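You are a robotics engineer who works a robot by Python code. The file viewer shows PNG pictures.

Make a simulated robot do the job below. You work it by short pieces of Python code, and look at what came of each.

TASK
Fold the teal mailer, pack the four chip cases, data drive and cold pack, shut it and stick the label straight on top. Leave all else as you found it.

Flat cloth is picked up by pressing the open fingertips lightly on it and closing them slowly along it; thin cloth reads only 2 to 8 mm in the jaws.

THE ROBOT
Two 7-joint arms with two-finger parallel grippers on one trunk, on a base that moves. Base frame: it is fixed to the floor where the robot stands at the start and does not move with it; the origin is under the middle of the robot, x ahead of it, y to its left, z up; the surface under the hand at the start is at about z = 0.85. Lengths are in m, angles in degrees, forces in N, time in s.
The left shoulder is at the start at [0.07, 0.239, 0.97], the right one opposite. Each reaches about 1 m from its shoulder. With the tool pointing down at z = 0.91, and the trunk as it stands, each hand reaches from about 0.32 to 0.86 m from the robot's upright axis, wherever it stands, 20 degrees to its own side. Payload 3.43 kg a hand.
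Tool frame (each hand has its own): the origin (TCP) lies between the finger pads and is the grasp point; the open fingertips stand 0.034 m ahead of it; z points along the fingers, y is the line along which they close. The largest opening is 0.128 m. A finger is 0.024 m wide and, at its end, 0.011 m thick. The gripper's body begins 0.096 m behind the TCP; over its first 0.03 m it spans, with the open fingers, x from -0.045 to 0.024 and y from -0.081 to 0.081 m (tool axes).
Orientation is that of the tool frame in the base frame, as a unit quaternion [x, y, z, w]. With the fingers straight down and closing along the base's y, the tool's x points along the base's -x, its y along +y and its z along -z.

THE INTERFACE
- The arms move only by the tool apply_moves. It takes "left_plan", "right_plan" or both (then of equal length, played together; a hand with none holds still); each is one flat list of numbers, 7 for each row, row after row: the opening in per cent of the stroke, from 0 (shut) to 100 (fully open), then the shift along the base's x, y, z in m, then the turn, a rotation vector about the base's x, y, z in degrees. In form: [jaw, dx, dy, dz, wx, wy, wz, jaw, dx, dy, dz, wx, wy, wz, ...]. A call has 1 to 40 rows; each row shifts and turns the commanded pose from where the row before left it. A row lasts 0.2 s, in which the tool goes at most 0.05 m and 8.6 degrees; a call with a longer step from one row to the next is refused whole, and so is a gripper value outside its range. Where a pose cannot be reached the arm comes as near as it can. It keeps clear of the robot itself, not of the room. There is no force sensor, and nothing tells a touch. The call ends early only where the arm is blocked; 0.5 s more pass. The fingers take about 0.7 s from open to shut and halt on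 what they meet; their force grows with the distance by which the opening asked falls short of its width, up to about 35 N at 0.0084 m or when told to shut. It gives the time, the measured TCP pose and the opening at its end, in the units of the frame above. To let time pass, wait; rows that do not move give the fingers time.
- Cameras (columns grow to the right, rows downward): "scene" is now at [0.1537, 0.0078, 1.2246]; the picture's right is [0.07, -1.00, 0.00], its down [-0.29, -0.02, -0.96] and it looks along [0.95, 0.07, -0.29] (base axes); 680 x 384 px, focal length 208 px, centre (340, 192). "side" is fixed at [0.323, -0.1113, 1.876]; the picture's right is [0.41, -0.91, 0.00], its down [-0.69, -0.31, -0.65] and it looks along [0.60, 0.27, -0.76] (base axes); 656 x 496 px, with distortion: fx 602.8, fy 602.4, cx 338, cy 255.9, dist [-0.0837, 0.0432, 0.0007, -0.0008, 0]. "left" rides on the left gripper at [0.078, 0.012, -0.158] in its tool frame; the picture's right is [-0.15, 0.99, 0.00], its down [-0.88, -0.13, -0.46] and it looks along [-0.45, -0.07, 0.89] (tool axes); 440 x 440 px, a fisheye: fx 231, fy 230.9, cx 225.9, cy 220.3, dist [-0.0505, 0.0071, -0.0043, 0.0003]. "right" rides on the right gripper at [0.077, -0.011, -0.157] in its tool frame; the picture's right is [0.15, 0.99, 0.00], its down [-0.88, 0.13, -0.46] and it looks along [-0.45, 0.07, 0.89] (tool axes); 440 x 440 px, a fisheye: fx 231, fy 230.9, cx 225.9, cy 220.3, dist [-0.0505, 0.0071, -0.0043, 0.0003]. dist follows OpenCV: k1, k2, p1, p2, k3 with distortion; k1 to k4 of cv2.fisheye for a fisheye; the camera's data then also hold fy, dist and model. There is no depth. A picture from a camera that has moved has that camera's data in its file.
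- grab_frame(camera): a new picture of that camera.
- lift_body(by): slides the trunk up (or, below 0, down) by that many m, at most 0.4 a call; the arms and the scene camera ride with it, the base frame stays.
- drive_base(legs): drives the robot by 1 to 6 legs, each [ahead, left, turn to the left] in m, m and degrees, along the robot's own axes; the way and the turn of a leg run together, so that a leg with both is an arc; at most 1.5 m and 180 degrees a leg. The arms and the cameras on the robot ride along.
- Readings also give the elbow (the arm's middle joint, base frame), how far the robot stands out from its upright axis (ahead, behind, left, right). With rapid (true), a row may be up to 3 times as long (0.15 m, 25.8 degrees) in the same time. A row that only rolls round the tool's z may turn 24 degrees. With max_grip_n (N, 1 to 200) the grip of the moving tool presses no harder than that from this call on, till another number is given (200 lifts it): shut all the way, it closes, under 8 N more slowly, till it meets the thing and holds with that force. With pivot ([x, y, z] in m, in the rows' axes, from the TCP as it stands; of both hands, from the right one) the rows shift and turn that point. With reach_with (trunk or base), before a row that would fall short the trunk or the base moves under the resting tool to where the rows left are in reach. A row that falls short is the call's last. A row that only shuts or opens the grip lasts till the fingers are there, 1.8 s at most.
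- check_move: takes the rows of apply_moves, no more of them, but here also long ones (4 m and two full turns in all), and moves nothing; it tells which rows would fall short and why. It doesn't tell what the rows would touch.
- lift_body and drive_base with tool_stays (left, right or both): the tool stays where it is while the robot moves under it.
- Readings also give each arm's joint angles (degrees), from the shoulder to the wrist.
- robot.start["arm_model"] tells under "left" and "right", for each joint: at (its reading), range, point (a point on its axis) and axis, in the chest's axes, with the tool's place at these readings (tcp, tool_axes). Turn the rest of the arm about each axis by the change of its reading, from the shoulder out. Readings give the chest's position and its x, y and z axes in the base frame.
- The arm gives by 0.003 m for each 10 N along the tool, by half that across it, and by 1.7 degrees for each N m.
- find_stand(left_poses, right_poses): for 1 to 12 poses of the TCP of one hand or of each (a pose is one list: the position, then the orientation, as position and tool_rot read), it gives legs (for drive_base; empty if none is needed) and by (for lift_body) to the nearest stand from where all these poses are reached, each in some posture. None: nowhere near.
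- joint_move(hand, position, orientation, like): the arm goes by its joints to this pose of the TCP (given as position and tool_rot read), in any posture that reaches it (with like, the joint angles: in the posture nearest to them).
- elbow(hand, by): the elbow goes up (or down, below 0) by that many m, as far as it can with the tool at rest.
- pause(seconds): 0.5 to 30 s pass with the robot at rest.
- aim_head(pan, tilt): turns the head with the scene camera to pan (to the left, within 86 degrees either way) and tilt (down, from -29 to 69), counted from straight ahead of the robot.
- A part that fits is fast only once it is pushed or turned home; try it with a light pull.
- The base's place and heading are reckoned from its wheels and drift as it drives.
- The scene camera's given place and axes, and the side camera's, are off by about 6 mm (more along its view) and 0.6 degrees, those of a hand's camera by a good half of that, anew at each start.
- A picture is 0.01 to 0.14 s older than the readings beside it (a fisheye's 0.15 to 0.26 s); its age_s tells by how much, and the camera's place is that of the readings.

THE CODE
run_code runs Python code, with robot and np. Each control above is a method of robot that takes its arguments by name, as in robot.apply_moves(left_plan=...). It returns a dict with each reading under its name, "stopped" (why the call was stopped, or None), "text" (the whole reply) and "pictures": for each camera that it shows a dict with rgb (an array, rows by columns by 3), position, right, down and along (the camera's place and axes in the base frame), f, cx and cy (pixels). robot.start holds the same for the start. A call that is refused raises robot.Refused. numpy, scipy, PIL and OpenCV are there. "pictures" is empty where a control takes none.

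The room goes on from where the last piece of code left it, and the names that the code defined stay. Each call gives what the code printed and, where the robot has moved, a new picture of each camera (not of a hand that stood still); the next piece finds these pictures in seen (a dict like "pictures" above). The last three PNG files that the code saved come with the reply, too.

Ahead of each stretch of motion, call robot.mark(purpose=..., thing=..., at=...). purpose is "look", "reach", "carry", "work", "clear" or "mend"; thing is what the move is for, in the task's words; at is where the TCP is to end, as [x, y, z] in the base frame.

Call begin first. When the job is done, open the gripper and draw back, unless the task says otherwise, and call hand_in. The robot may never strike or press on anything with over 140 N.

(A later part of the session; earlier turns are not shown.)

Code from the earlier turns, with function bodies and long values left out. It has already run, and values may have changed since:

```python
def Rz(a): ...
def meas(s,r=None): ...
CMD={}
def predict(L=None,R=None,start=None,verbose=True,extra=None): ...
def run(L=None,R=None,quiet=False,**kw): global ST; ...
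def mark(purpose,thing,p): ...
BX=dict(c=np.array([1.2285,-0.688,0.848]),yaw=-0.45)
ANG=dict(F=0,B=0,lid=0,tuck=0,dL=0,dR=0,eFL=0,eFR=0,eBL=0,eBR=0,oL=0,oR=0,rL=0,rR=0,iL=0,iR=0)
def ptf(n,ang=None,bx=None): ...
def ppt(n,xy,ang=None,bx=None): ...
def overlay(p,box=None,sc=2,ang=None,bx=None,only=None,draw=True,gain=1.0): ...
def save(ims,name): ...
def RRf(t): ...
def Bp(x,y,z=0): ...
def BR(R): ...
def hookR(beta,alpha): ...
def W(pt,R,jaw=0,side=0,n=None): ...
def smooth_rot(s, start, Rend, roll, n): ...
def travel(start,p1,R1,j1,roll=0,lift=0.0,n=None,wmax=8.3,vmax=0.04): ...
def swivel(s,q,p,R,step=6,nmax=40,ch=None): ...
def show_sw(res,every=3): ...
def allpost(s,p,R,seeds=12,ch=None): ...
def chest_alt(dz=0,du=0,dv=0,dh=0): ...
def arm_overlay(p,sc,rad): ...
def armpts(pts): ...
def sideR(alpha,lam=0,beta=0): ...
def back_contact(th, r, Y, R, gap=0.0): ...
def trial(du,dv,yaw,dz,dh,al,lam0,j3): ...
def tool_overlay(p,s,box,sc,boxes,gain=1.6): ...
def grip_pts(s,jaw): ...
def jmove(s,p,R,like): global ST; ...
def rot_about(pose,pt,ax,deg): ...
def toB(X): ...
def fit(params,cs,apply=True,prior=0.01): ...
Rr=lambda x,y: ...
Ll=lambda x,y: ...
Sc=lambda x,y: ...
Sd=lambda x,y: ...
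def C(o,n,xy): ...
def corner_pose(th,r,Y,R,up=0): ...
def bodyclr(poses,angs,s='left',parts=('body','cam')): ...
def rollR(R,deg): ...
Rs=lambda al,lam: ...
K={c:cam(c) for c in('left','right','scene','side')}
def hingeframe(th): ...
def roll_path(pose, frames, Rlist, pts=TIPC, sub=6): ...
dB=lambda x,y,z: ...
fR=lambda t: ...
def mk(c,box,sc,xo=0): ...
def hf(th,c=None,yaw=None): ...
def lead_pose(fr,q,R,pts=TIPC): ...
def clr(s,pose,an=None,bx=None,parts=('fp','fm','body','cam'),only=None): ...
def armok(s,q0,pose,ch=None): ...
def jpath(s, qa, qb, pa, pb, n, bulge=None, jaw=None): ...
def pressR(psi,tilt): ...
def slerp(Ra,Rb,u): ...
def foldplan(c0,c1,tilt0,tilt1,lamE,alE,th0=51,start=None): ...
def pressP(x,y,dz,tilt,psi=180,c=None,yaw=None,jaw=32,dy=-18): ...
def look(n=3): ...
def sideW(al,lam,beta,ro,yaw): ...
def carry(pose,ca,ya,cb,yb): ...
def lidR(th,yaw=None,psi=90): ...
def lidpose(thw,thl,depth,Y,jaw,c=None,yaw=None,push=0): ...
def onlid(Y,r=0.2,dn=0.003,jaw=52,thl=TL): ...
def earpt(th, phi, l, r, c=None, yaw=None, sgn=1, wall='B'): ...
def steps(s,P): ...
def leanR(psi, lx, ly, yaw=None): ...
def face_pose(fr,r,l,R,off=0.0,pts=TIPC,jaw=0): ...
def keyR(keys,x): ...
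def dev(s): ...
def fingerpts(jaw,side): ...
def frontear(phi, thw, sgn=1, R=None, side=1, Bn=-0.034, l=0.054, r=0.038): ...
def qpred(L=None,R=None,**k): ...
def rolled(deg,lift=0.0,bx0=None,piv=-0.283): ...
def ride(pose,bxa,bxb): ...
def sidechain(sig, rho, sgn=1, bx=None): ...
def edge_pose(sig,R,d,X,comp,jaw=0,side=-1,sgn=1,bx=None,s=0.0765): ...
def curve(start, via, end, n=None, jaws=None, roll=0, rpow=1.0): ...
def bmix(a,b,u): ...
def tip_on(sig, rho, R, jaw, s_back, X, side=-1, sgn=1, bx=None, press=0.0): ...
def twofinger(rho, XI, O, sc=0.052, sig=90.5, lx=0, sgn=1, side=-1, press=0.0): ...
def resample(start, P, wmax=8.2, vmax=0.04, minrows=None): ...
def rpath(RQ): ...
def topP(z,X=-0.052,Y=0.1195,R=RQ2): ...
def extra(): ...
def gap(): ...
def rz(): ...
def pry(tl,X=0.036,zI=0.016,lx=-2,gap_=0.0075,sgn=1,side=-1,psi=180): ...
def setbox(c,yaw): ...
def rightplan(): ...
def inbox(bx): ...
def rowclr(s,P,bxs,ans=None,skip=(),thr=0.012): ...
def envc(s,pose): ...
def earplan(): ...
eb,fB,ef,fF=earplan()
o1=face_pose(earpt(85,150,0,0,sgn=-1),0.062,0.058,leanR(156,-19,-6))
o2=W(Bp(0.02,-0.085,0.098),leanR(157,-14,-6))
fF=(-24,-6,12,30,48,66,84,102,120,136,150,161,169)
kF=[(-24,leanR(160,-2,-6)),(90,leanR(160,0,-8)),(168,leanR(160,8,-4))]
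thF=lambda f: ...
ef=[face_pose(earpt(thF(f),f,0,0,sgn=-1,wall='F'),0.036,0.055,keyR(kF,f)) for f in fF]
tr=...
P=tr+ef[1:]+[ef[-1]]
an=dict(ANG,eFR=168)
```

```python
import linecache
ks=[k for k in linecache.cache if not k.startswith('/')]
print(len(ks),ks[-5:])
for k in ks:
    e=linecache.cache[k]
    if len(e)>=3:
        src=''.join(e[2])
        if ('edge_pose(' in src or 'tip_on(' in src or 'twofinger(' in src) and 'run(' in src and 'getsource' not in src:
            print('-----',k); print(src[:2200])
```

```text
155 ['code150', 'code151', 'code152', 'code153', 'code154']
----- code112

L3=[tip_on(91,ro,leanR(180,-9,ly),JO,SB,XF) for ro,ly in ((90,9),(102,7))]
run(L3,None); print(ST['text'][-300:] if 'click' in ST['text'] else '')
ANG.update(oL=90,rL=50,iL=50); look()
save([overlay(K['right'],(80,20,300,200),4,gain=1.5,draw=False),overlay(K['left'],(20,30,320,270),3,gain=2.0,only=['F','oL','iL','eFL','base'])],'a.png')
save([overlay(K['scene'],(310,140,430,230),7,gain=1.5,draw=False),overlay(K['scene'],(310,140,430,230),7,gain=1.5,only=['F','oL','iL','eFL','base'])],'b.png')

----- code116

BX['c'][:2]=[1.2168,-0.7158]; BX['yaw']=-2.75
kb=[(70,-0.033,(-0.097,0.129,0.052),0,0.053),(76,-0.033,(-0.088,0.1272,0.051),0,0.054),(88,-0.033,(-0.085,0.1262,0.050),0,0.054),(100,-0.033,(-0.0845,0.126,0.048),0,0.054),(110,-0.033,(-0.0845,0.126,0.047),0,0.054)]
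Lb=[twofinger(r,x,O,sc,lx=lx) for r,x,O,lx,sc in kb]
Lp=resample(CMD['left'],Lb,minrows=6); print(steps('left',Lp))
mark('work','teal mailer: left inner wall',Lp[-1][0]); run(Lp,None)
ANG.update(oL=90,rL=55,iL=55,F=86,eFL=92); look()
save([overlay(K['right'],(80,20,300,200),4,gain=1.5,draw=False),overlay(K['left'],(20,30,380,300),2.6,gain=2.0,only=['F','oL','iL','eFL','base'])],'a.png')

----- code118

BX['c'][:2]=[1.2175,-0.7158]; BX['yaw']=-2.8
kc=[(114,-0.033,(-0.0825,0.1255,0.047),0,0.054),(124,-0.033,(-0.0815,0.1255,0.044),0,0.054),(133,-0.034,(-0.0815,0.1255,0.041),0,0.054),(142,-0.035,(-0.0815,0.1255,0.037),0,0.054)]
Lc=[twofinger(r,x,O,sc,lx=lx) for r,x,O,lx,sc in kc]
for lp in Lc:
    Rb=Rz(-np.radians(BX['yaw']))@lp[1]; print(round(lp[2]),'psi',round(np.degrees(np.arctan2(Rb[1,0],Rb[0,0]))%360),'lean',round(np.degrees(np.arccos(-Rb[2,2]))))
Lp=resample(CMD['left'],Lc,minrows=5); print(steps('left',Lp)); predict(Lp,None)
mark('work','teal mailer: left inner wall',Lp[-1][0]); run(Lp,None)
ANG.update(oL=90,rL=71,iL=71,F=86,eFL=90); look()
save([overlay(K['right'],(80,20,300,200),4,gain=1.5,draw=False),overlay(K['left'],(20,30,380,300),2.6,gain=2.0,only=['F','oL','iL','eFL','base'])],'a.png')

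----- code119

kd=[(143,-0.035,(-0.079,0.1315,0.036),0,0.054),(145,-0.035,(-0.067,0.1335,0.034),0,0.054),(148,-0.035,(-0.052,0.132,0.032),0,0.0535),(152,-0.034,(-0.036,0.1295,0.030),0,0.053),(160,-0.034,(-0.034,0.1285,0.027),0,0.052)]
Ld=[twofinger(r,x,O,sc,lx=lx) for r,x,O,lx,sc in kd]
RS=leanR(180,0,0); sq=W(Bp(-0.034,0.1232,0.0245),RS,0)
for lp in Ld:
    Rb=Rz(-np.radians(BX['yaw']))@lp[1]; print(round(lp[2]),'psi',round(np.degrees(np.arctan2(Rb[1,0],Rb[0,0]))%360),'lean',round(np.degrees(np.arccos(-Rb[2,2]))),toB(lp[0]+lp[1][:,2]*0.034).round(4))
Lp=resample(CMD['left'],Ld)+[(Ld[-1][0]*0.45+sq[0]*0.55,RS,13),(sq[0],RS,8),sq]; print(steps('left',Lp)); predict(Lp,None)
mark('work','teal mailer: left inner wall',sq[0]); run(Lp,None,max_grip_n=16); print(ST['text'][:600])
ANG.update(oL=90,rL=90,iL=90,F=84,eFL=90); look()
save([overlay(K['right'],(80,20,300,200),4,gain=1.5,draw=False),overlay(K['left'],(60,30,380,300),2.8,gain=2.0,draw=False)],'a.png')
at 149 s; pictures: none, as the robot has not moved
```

```python
ANG.update(eFR=86,F=85)
BX0=dict(BX); BX0['c']=BX['c'].copy()
LHOLD=CMD['left']
XF=0.03
rl=lambda d:rolled(-d,bx0=BX0,piv=0.128)
bx5=rl(5.5); RU=leanR(172,4,-18); und=edge_pose(0,RU,0.028,XF,0,side=1,sgn=-1,bx=bx5); pre=(und[0]+BR(np.array([0,-0.012,0])),RU,0)
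print('pre tip',toB(pre[0]+pre[1][:,2]*0.034))
Rp=curve(CMD['right'],[Bp(-0.043,-0.078,0.07),Bp(-0.022,-0.10,0.103),Bp(0.0,-0.17,0.118),Bp(0.018,-0.255,0.105),Bp(0.028,-0.305,0.062)],pre,n=12)
ds=[0]*6+[0.7,2,3.6,4.9,5.5,5.5]
Lp=[ride(LHOLD,BX0,rl(d)) for d in ds]
print(len(Rp),steps('right',Rp),steps('left',Lp)); s1=predict(Lp,Rp)
print(rowclr('right',Rp,[rl(d) for d in ds],thr=0.02))
SB=0.051; JO=48
plan=[(0,0,18,4,0,0),(1,0,18,4,.003,0),(6,.2,19,4,.003,0),(13,.5,21,4,.0035,0),(21,.8,24,3,.0035,0),(29,1,26,2,.003,0),(38,1,28,1,.003,8),(47,1,29,0,.0025,18),(56,1,30,-2,.002,28),(65,1,30,-4,0,38),(74,1,30,-5,0,JO),(82,1,30,-5,0,JO),(89,1,30,-5,0,JO)]
def sideplan(bxN):
    Lq=[];Rq=[];bb=[];aa=[]
    for sg,u,ly,lx,cp,jw in plan:
        bx=bmix(bxN,BX0,u); R=leanR(np.interp(sg,[0,40,80],[172,170,176]),lx,-ly)
        Rq.append(edge_pose(sg,R,0.025,XF,cp,jaw=jw,side=1,sgn=-1,bx=bx) if sg<60 else tip_on(sg,0,R,jw,SB,XF,side=1,sgn=-1,bx=bx))
        Lq.append(ride(LHOLD,BX0,rl(5.5*(1-u)))); bb.append(bx); aa.append(dict(oR=sg))
    return Lq,Rq,bb,aa
Lq,Rq,bb,aa=sideplan(bx5)
for r_ in Rq:
    q,e,cc,m=armok('right',s1['right'][1],r_); print(q.round(),round(cc['wallR'],3),envc('right',r_))
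s2=predict(Lq,Rq,start=s1)
print(rowclr('right',Rq,bb,aa,skip=('iR',),thr=0.02))
```

```text
pre tip [ 0.0264 -0.2969  0.0088]
12 (np.float64(0.034), np.float64(1.6)) (np.float64(0.002), np.float64(1.6))
rows 12 close: {'r:wallR': (0.053, 10), 'rarm:wallR': (0.047, 10)}
  left q [  86.   37. -103.  102.  -95.   70. -100.] elbow [ 1.448 -0.113  1.239] ikerr 0.0
  right q [  76.   30.  -87.   55.  -79.   81. -165.] elbow [ 0.838 -0.773  1.178] ikerr 0.0
[(10, {'iR': 0.013}), (11, {'iR': 0.011})]
[  76.   30.  -87.   56.  -79.   81. -163.] 0.061 {'wallR': 0.069, 'model': 0.069}
[  76.   30.  -87.   57.  -79.   81. -163.] 0.064 {'wallR': 0.072, 'model': 0.071}
[  76.   31.  -86.   57.  -78.   82. -163.] 0.062 {'wallR': 0.071, 'model': 0.073}
[  76.   31.  -85.   57.  -77.   82. -163.] 0.058 {'wallR': 0.07, 'model': 0.075}
[  76.   32.  -84.   58.  -75.   82. -163.] 0.054 {'wallR': 0.071, 'model': 0.075}
[  76.   33.  -83.   59.  -74.   81. -162.] 0.056 {'wallR': 0.075, 'model': 0.079}
[  76.   34.  -81.   62.  -73.   81. -160.] 0.06 {}
[  77.   35.  -81.   65.  -72.   80. -159.] 0.068 {}
[  77.   36.  -80.   69.  -72.   78. -158.] 0.081 {}
[  77.   37.  -80.   73.  -73.   75. -156.] 0.096 {}
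[  77.   37.  -80.   76.  -74.   74. -155.] 0.11 {}
[  78.   36.  -80.   77.  -75.   73. -154.] 0.125 {}
[  78.   35.  -80.   79.  -75.   73. -152.] 0.139 {}
rows 13 close: {'rarm:wallR': (0.054, 4)}
  left q [  88.   33. -105.   99.  -95.   75.  -98.] elbow [ 1.442 -0.142  1.245] ikerr 0.0001
  right q [  78.   35.  -80.   79.  -75.   73. -152.] elbow [ 0.807 -0.787  1.197] ikerr 0.0001
[]
at 149 s; pictures: none, as the robot has not moved
```

```python
mark('reach','teal mailer',Rp[-1][0]); ok=run(Lp,Rp)
BX.update(bx5); BX['c']=bx5['c'].copy(); look(3)
save([overlay(K['scene'],(260,90,460,250),4.4),overlay(K['right'],sc=2)],'c.png')
save([overlay(K['side'],(320,40,620,260),3),overlay(K['left'],sc=2)],'b.png')
```

```text
t 152.9
  left p [ 1.359  -0.4493  0.9179] dev [0.6 0.9 0.3] cam [ 1.1  0.8 -1.7] deg [ 0.5 -0.4 -0.2] open 0.0092 q [  87   37 -104  102  -95   70 -100] el [ 1.45 -0.11  1.25]
  right p [ 1.1622 -0.8406  0.8917] dev [1.  0.3 0.2] cam [ 0.4 -0.1 -0.9] deg [0.  0.2 0. ] open 0.0 q [  76   31  -85   56  -80   82 -164] el [ 0.83 -0.77  1.18]
at 153 s; pictures: scene, right, left, side, c.png, b.png
```

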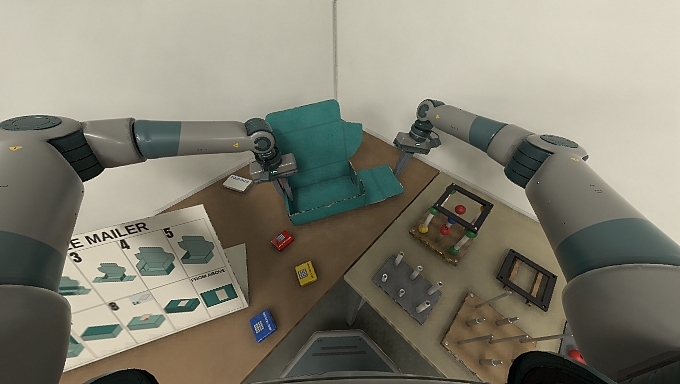

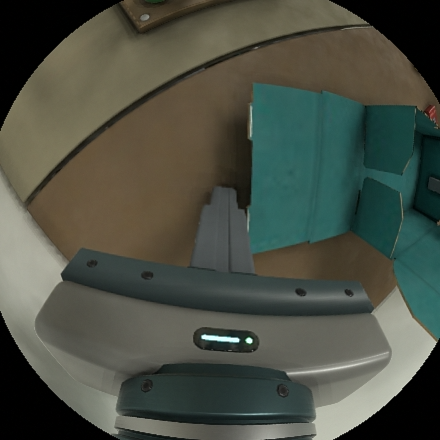

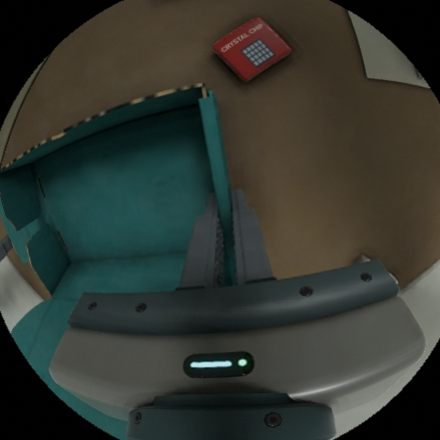

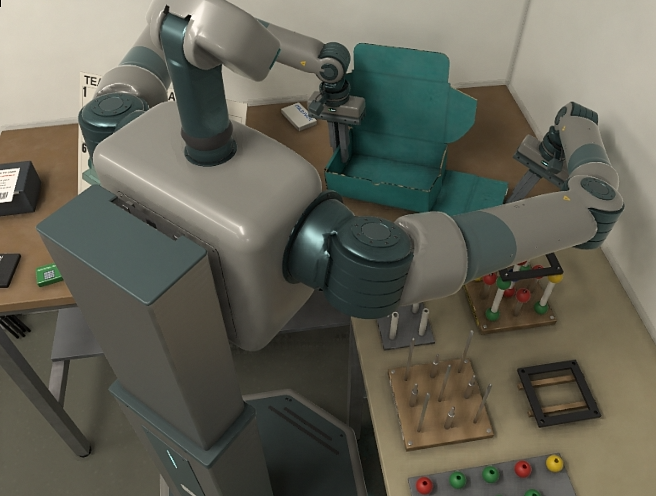

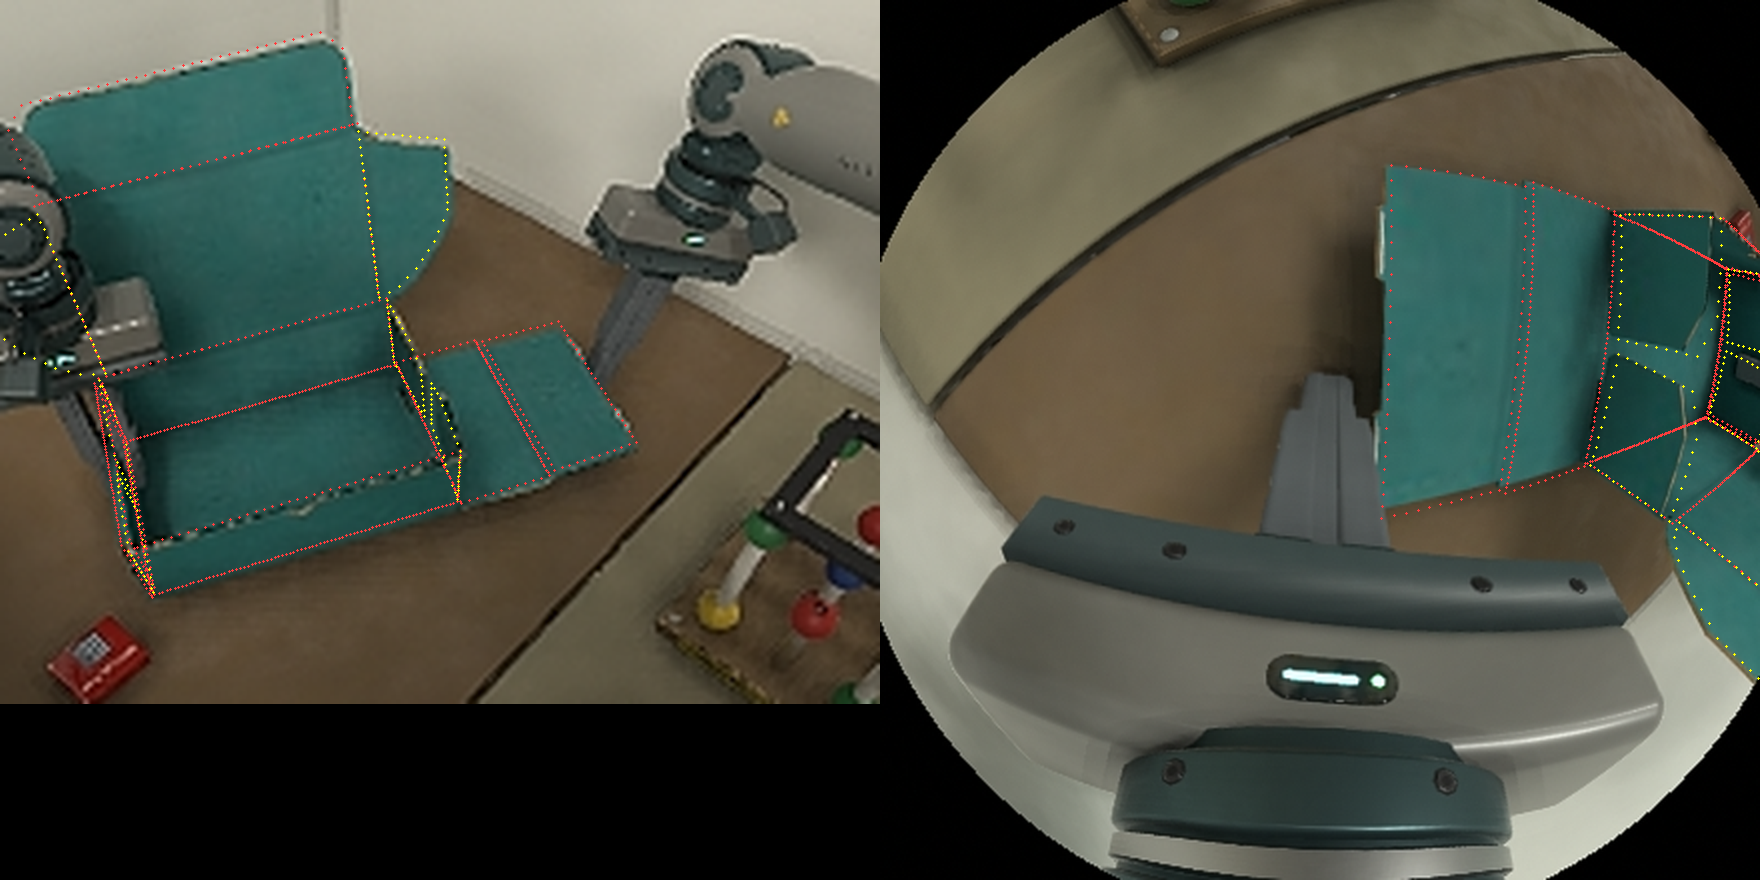

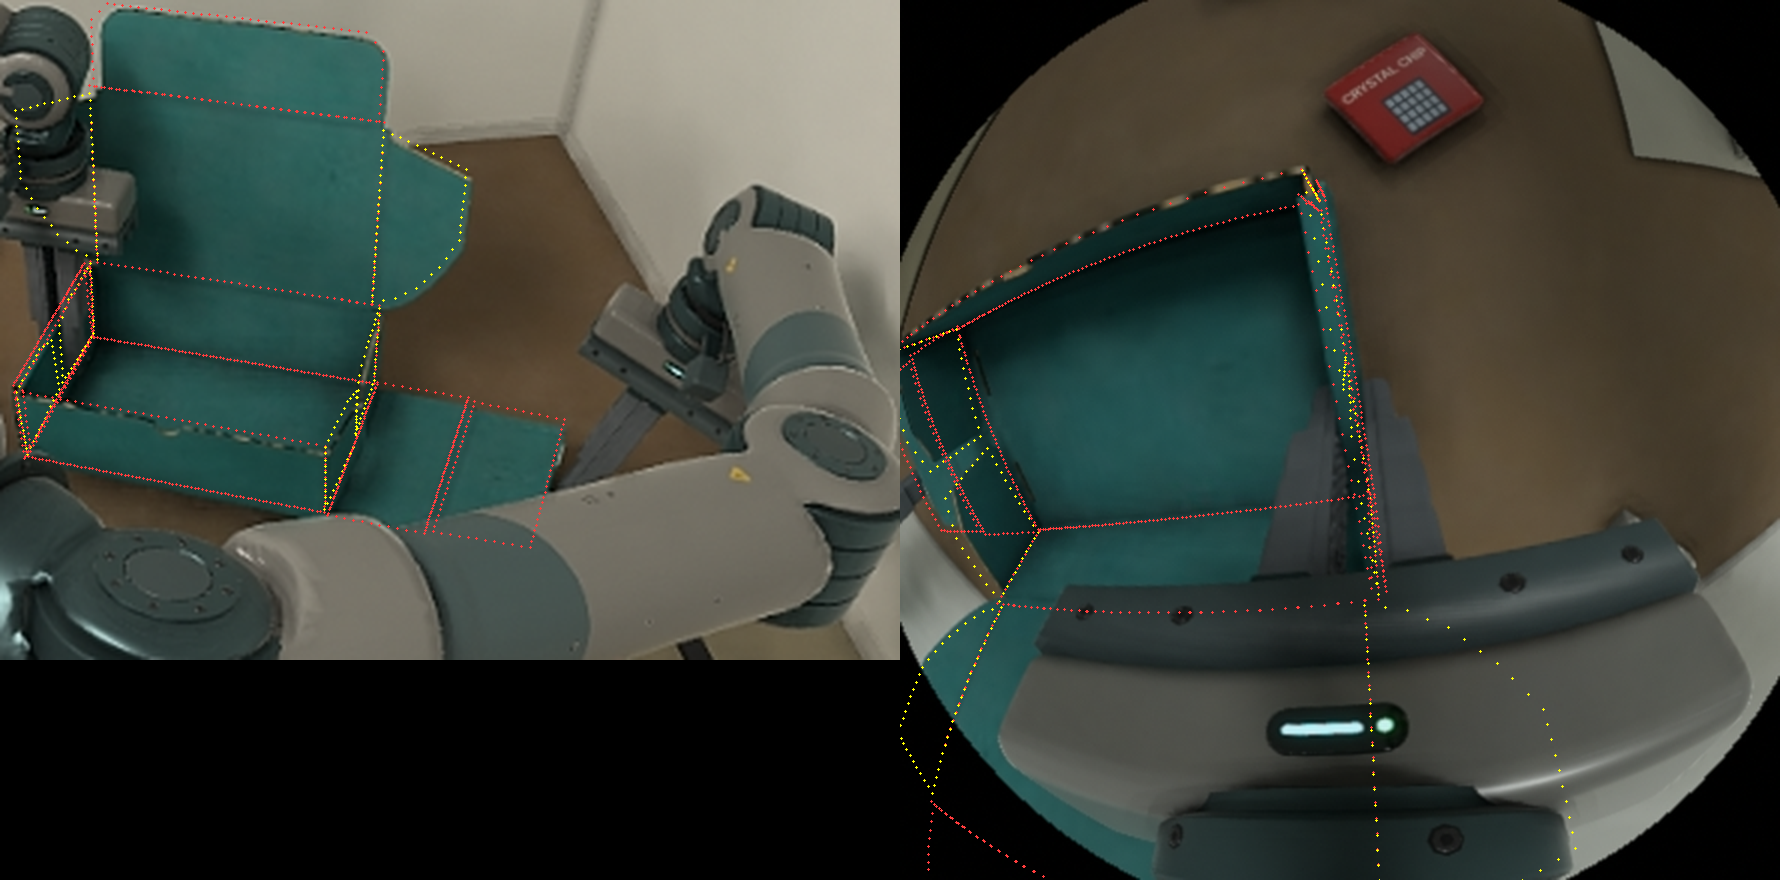

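```python
r_=mk('right',(0,0),2,880); s_=mk('scene',(260,90),4.4); d_=mk('side',(320,40),3); l_=mk('left',(0,0),2,900)
cs=[C(r_(1387,165),'iR',(-.076,-.282)),C(r_(1384,508),'iR',(.076,-.282)),C(r_(1531,181),'oR',(-.0825,-.2025)),C(r_(1504,487),'oR',(.0825,-.2025)),C(r_(1615,212),'base',(-.0805,-.1265)),C(r_(1589,463),'base',(.0805,-.1265)),
C(r_(1688,352),'eFR',(-.14,-.2005)),C(r_(1706,310),'eFR',(-.151,-.177)),C(r_(1680,386),'eBR',(.14,-.2005)),C(r_(1686,425),'eBR',(.151,-.177)),C(r_(1714,215),'F',(-.1555,-.124)),C(r_(1666,518),'B',(.1565,-.124)),
C(s_(560,322),'iR',(.076,-.282)),C(s_(637,446),'iR',(-.076,-.282)),C(s_(153,595),'base',(-.0805,.1265)),C(s_(460,505),'base',(-.0805,-.1265)),C(s_(449,149),'dR',(.287,-.182)),
C(d_(563,423),'iR',(.076,-.282)),C(d_(471,179),'dR',(.287,-.182)),C(d_(327,514),'base',(-.0805,-.1265)),C(d_(28,457),'base',(-.0805,.1265)),
C(l_(1306,168),'F',(-.1555,.124)),C(l_(1038,531),'base',(.0805,-.1265))]
fit(['x','y','z','yaw','rx','ry','B','eBR','F','eFR','oR'],cs)
pl,Rl_=meas('right'); e=ppt('iR',(XF,-0.282)); print('edge',e.round(4),'in tool',((e-pl)@Rl_).round(4)); print(bx5)
```

```text
x 1286.1±0.6, y -556.0±0.6, z 861.6±1.0, yaw -29.2±0.1, rx -4.5±0.4, ry -0.8±0.4, B 86.5±0.6, eBR 80.4±1.9, F 85.4±0.6, eFR 80.4±2.4, oR 0.4±0.6 
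 res [ 0.6 -0.4 -1.6  1.7 -1.3  0.1  0.2  0.8 -2.6  0.5 -2.5 -1.1 -0.3 -0.6
  1.4 -0.1 -0.  -0.5  0.8  3.9  1.3  0.1  2.8 -0.9 -0.8  0.8 -0.8  0.5
 -1.   0.1 -0.5  0.   0.4 -0.3 -0.6  0.1 -1.6 -0.1 -0.8  1.  -1.8 -0.6
 -0.8  0.5  0.8 -2. ]
edge [ 1.1748 -0.8158  0.8856] in tool [0.0036 0.0243 0.0144]
{'c': array([ 1.2853, -0.5575,  0.8628]), 'yaw': -29.0, 'rx': -5.5, 'ry': 0, 'tilt': array([[ 1.    , -0.    ,  0.    ],
       [ 0.    ,  0.9954,  0.0958],
       [-0.    , -0.0958,  0.9954]])}
at 153 s; pictures: none, as the robot has not moved
```

```python
bxN=dict(BX); bxN['c']=BX['c'].copy()
BXL=dict(BX0); BXL['c']=BX0['c'].copy()   # frame in which the left hand's hold was commanded
BX0=dict(BX0,c=np.array([1.286,-0.5565,0.8505]),yaw=-29.2)
rl=lambda d:rolled(-d,bx0=BXL,piv=0.128)
BX.update(BX0); BX['c']=BX0['c'].copy(); ANG.update(oR=0)
def sideplan(bxN):
    Lq=[];Rq=[];bb=[];aa=[]
    for sg,u,ly,lx,cp,jw in plan:
        bx=bmix(bxN,BX0,u); R=leanR(np.interp(sg,[0,40,80],[172,172,178]),lx,-ly)
        Rq.append(edge_pose(sg,R,np.interp(sg,[0,13],[0.023,0.025]),XF,cp,jaw=jw,side=1,sgn=-1,bx=bx) if sg<60 else tip_on(sg,0,R,jw,SB,XF,side=1,sgn=-1,bx=bx))
        Lq.append(ride(LHOLD,BXL,rl(5.5*(1-u)))); bb.append(bx); aa.append(dict(oR=sg))
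    return Lq,Rq,bb,aa
Lq,Rq,bb,aa=sideplan(bxN)
print(steps('right',Rq),steps('left',Lq)); predict(Lq,Rq)
for p in Rq: print(toB(p[0]+p[1]@[0,p[2]*0.00064+0.011,0.034]).round(3),end=' ')
mark('work','teal mailer',Rq[-1][0]); ok=run(Lq,Rq)
ANG.update(oR=89,eFR=90,eBR=90); look(3)
save([overlay(K['scene'],(260,90,460,250),4.4),overlay(K['right'],sc=2)],'c.png')
save([overlay(K['side'],(320,40,620,260),3),overlay(K['left'],sc=2)],'b.png')
```

```text
(np.float64(0.02), np.float64(3.2)) (np.float64(0.002), np.float64(1.7))
rows 13 close: {'rarm:wallR': (0.056, 4)}
  left q [  88.   33. -105.   99.  -94.   74.  -98.] elbow [ 1.44  -0.142  1.248] ikerr 0.0001
  right q [  77.   35.  -78.   78.  -77.   74. -153.] elbow [ 0.809 -0.785  1.192] ikerr 0.0001
[ 0.028 -0.277  0.011] [ 0.028 -0.273  0.014] [ 0.028 -0.272  0.02 ] [ 0.028 -0.267  0.027] [ 0.028 -0.26   0.038] [ 0.029 -0.252  0.052] [ 0.03  -0.238  0.073] [ 0.03  -0.222  0.092] [ 0.031 -0.202  0.108] [ 0.03  -0.184  0.12 ] [ 0.03  -0.165  0.127] [ 0.03  -0.147  0.131] [ 0.03  -0.131  0.133] t 156.0
  left p [ 1.3558 -0.4551  0.9176] dev [0.4 0.7 0.1] cam [ 0.7 -1.  -0.3] deg [ 0.2  0.1 -0.1] open 0.0092 q [  88   33 -105  100  -94   74  -98] el [ 1.44 -0.14  1.25]
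  right p [ 1.221  -0.7305  0.9938] dev [ 1.4 -0.6  2. ] cam [ 1.6 -0.6  0. ] deg [0.1 0.1 0. ] open 0.0616 q [  78   35  -79   79  -76   73 -153] el [ 0.81 -0.78  1.2 ]
at 156 s; pictures: scene, right, left, side, c.png, b.png
```

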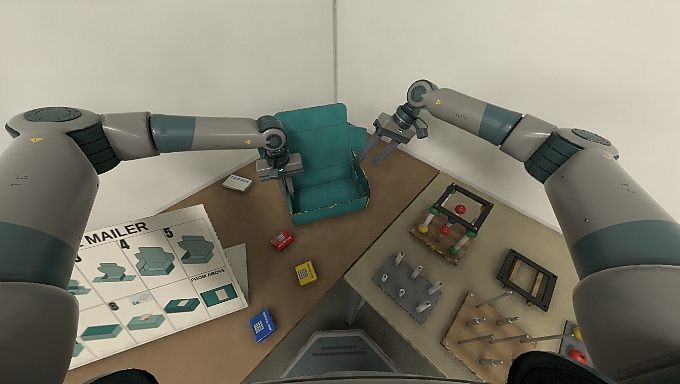

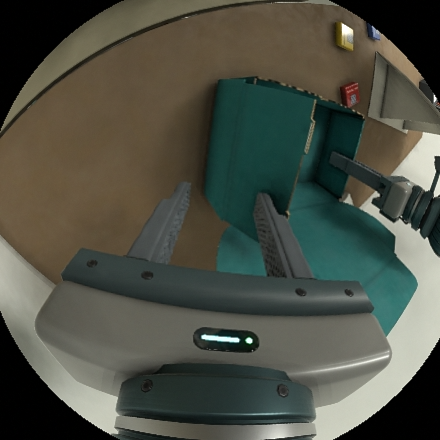

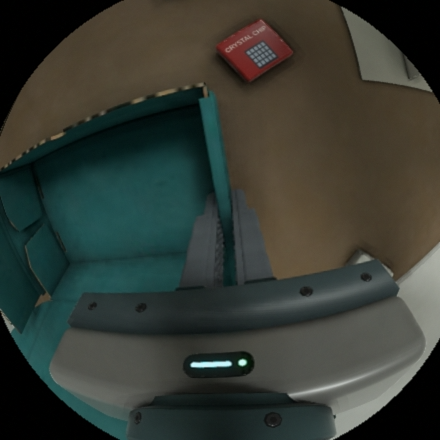

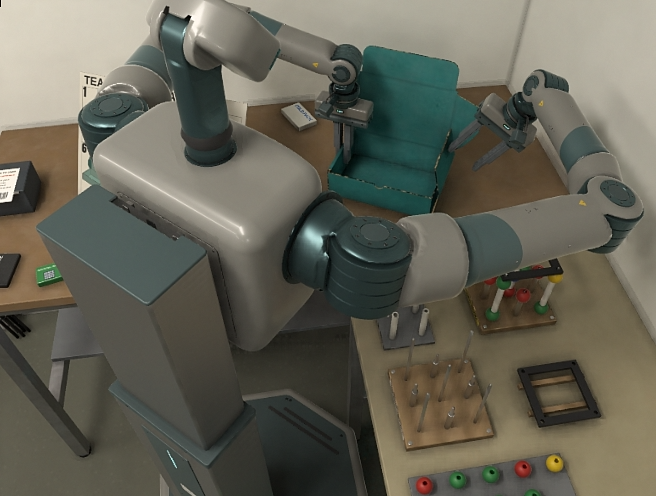

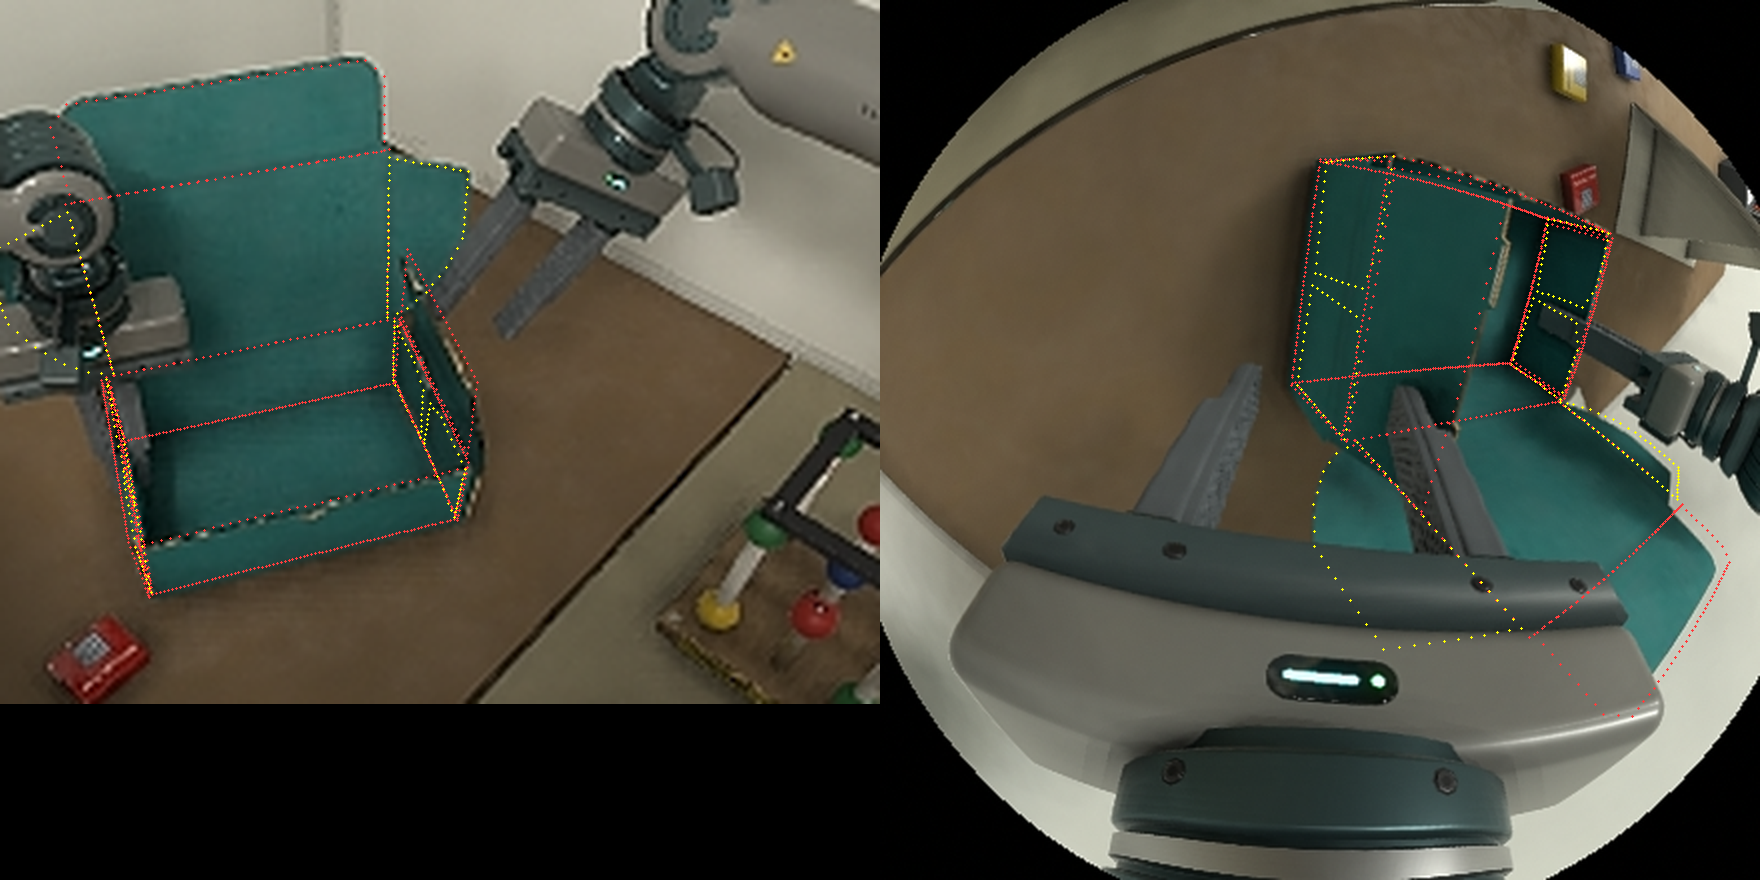

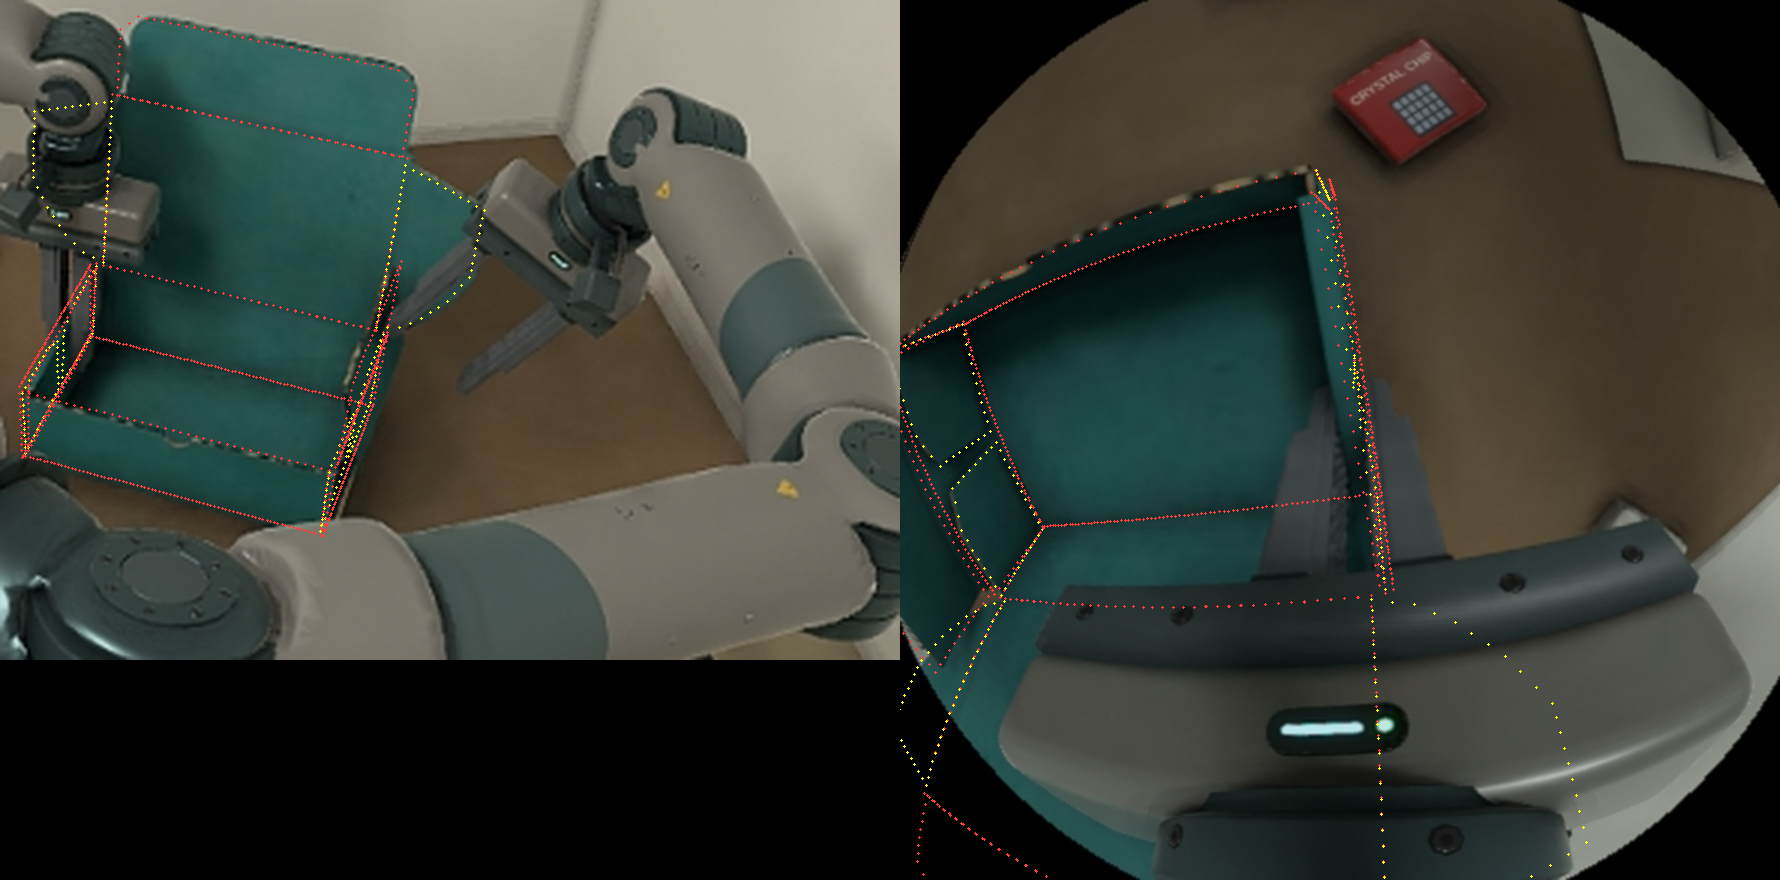

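```python
look(5)
save([overlay(K['left'],(0,140,110,360),4,gain=1.8,draw=False),overlay(K['right'],(180,60,340,260),4.4,gain=1.6,draw=False)],'c.png')
save([overlay(K['scene'],(330,135,390,220),10,gain=1.5,draw=False),overlay(K['side'],(410,110,480,225),7.4,gain=1.5,draw=False)],'b.png')
```

```text
at 156 s; pictures: c.png, b.png
```

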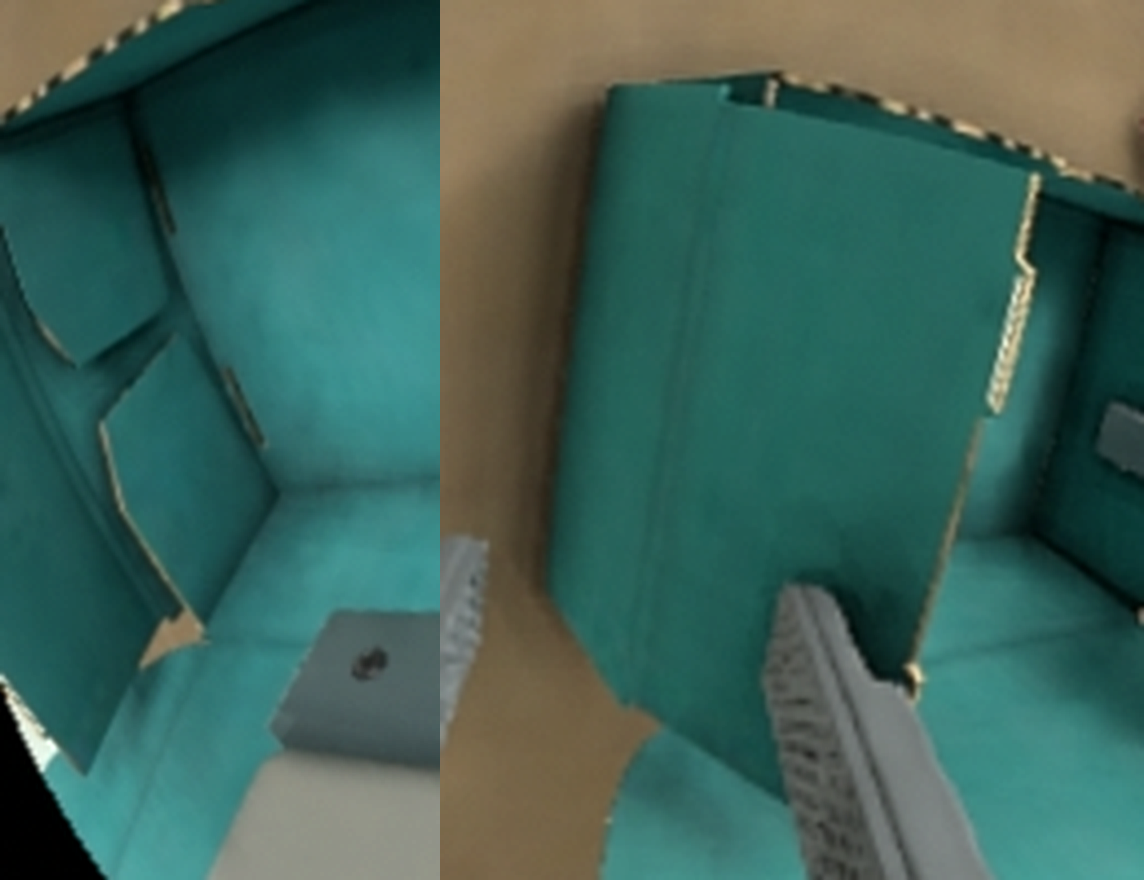

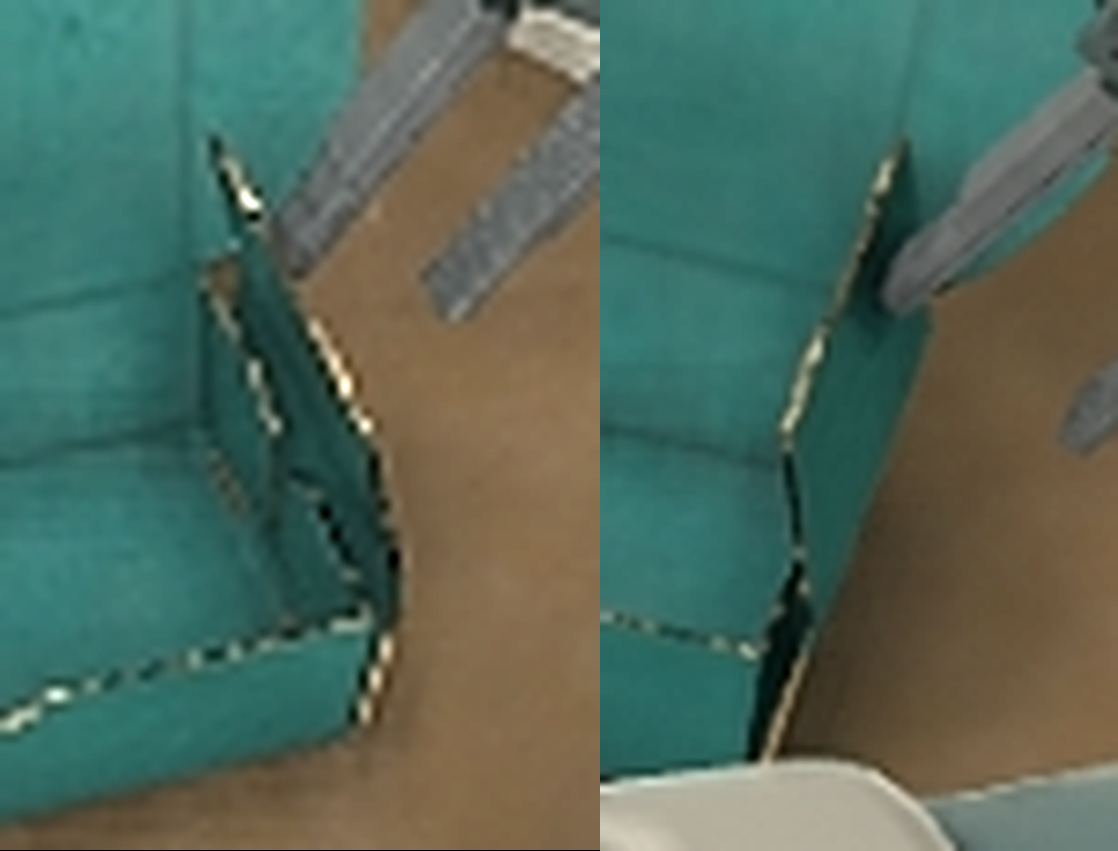

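```python
l_=mk('left',(0,140),4); r_=mk('right',(180,60),4.4,440); s_=mk('scene',(330,135),10); d_=mk('side',(410,110),7.4,600)
cs=[C(l_(132,92),'base',(-.0805,-.1265)),C(l_(279,491),'base',(.0805,-.1265)),C(l_(207,638),'B',(.1565,-.124)),C(l_(174,334),'eBR',(.084,-.2005)),C(l_(102,424),'eBR',(.14,-.2005)),C(l_(120,507),'eBR',(.151,-.177)),C(l_(77,364),'eFR',(-.14,-.2005)),C(l_(167,308),'eFR',(-.084,-.2005)),C(l_(83,773),'iR',(.076,-.282)),C(l_(180,605),'oR',(.0825,-.2025)),
C(r_(612,86),'base',(-.0825,-.1265)),C(r_(551,594),'base',(.0825,-.1265)),C(r_(729,85),'oR',(-.0825,-.2025)),C(r_(620,703),'oR',(.0825,-.2025)),C(r_(1034,175),'iR',(-.076,-.282)),C(r_(774,74),'F',(-.1555,-.124)),
C(s_(212,140),'iR',(.076,-.282)),C(s_(372,440),'iR',(-.076,-.282)),C(s_(362,728),'base',(-.0805,-.1265)),C(s_(366,618),'F',(-.1555,-.124)),C(s_(398,595),'oR',(-.0825,-.2025)),
C(d_(902,140),'iR',(.076,-.282)),C(d_(785,440),'iR',(-.076,-.282)),C(d_(762,652),'F',(-.1555,-.124)),C(d_(812,628),'oR',(-.0825,-.2025))]
fit(['x','y','yaw','B','eBR','F','eFR','oR','rR','iR'],cs)
pl,Rl_=meas('right'); R_,t_=ptf('iR'); print('I corners (X,s,n)',(((fingerpts(CMD['right'][2],1)@Rl_.T+pl)-t_)@R_+[0,0.2085,0]).round(4))
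```

```text
x 1285.6±0.7, y -558.4±0.8, yaw -29.4±0.3, B 85.1±0.5, eBR 87.6±1.9, F 84.3±0.7, eFR 88.6±2.2, oR 81.6±0.8, rR -24.0±11.7, iR 48.0±12.1 
 res [-1.5 -0.3  0.7  0.5 -1.8  0.3  2.1 -1.2 -1.4  0.8 -0.7  0.4 -1.7  2.
  1.5 -0.5  0.8  1.3 -2.   5.2  0.1 -0.2 -0.7 -2.  -1.  -0.4  1.2  1.1
 -1.1 -2.4  0.3 -0.3 -0.4 -0.9 -0.9 -0.7 -2.  -0.1 -0.3 -0.2 -0.3 -0.2
  0.1 -1.  -0.6 -1.1 -1.6 -0.7 -1.9  2.4]
I corners (X,s,n) [[ 0.0431 -0.0487 -0.0115]
 [ 0.0433 -0.0566 -0.0038]
 [ 0.0192 -0.0475 -0.0099]
 [ 0.0193 -0.0554 -0.0023]]
at 156 s; pictures: none, as the robot has not moved
```

```python
ANG.update(oR=82,rR=12,iR=12,eBR=88,eFR=88); BX['c'][:2]=[1.2858,-0.5575]; BX['yaw']=-29.3
SB=0.0555
RA=[tip_on(sg,ro,leanR(179,lx,-ly),jw,SB,XF+0.001,side=1,sgn=-1) for sg,ro,ly,lx,jw in ((86,30,27,-5,49),(89,43,23,-4,50),(90.5,58,18,-3,52),(90.5,73,15,-3,53))]
kb=[(87,(XF,-0.143,0.069)),(100,(XF,-0.134,0.060))]
RB=[twofinger(r,XF+0.001,O,0.0505,lx=-2,sgn=-1,side=1) for r,O in kb]
for lp in RA+RB:
    Rb=Rz(-np.radians(BX['yaw']))@lp[1]; print(round(lp[2]),'psi',round(np.degrees(np.arctan2(Rb[1,0],Rb[0,0]))%360),'lean',round(np.degrees(np.arccos(-Rb[2,2]))),'I',toB(lp[0]+lp[1]@[0,lp[2]*0.00064,0.034]).round(4),'O',toB(lp[0]+lp[1]@[0,-lp[2]*0.00064,0.034]).round(4))
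print(steps('right',RA+RB)); predict(None,RA+RB); print(rowclr('right',RA+RB,BX,skip=('iR','oR','rR'),thr=0.02))
mark('work','teal mailer',RB[-1][0]); ok=run(None,RA+RB)
ANG.update(oR=90,rR=50,iR=50); look(4)
save([overlay(K['left'],(0,140,110,360),4,gain=1.8),overlay(K['right'],(120,40,380,280),3.6,gain=1.6)],'c.png')
save([overlay(K['scene'],(330,135,390,220),10,gain=1.5,draw=False),overlay(K['side'],(400,110,480,225),7.4,gain=1.5,draw=False)],'b.png')
```

```text
49 psi 178 lean 27 I [ 0.031  -0.1179  0.1275] O [ 0.0312 -0.1738  0.0989]
50 psi 178 lean 23 I [ 0.031  -0.1002  0.1199] O [ 0.0307 -0.1591  0.0948]
52 psi 179 lean 18 I [ 0.0309 -0.087   0.1084] O [ 0.0303 -0.1503  0.0878]
53 psi 179 lean 15 I [ 0.0309 -0.0802  0.0954] O [ 0.0302 -0.1457  0.0778]
53 psi 179 lean 13 I [ 0.0309 -0.0767  0.0839] O [ 0.03  -0.143  0.069]
46 psi 179 lean 13 I [ 0.0309 -0.0762  0.0731] O [ 0.03  -0.134  0.06 ]
(np.float64(0.022), np.float64(5.1))
rows 6 close: {}
  right q [  81.   23.  -89.   80.  -90.   76. -137.] elbow [ 0.889 -0.757  1.207] ikerr 0.0
[(3, {'eBR': 0.019}), (4, {'eBR': 0.015}), (5, {'eBR': 0.006})]
t 158.1
  left p [ 1.3558 -0.4549  0.9175] dev [ 0.4  0.9 -0. ] cam [-0.1  0.4 -0. ] deg [ 0.2  0.  -0.2] open 0.0092 q [  88   33 -105  100  -95   74  -98] el [ 1.44 -0.14  1.25]
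  right p [ 1.2547 -0.6698  0.9529] dev [-1.4  0.1  2.7] cam [ 0.1 -0.4  2.3] deg [ 0.4 -0.   0. ] open 0.0589 q [  82   24  -89   82  -89   76 -137] el [ 0.89 -0.76  1.22]
at 158 s; pictures: scene, right, side, c.png, b.png
```

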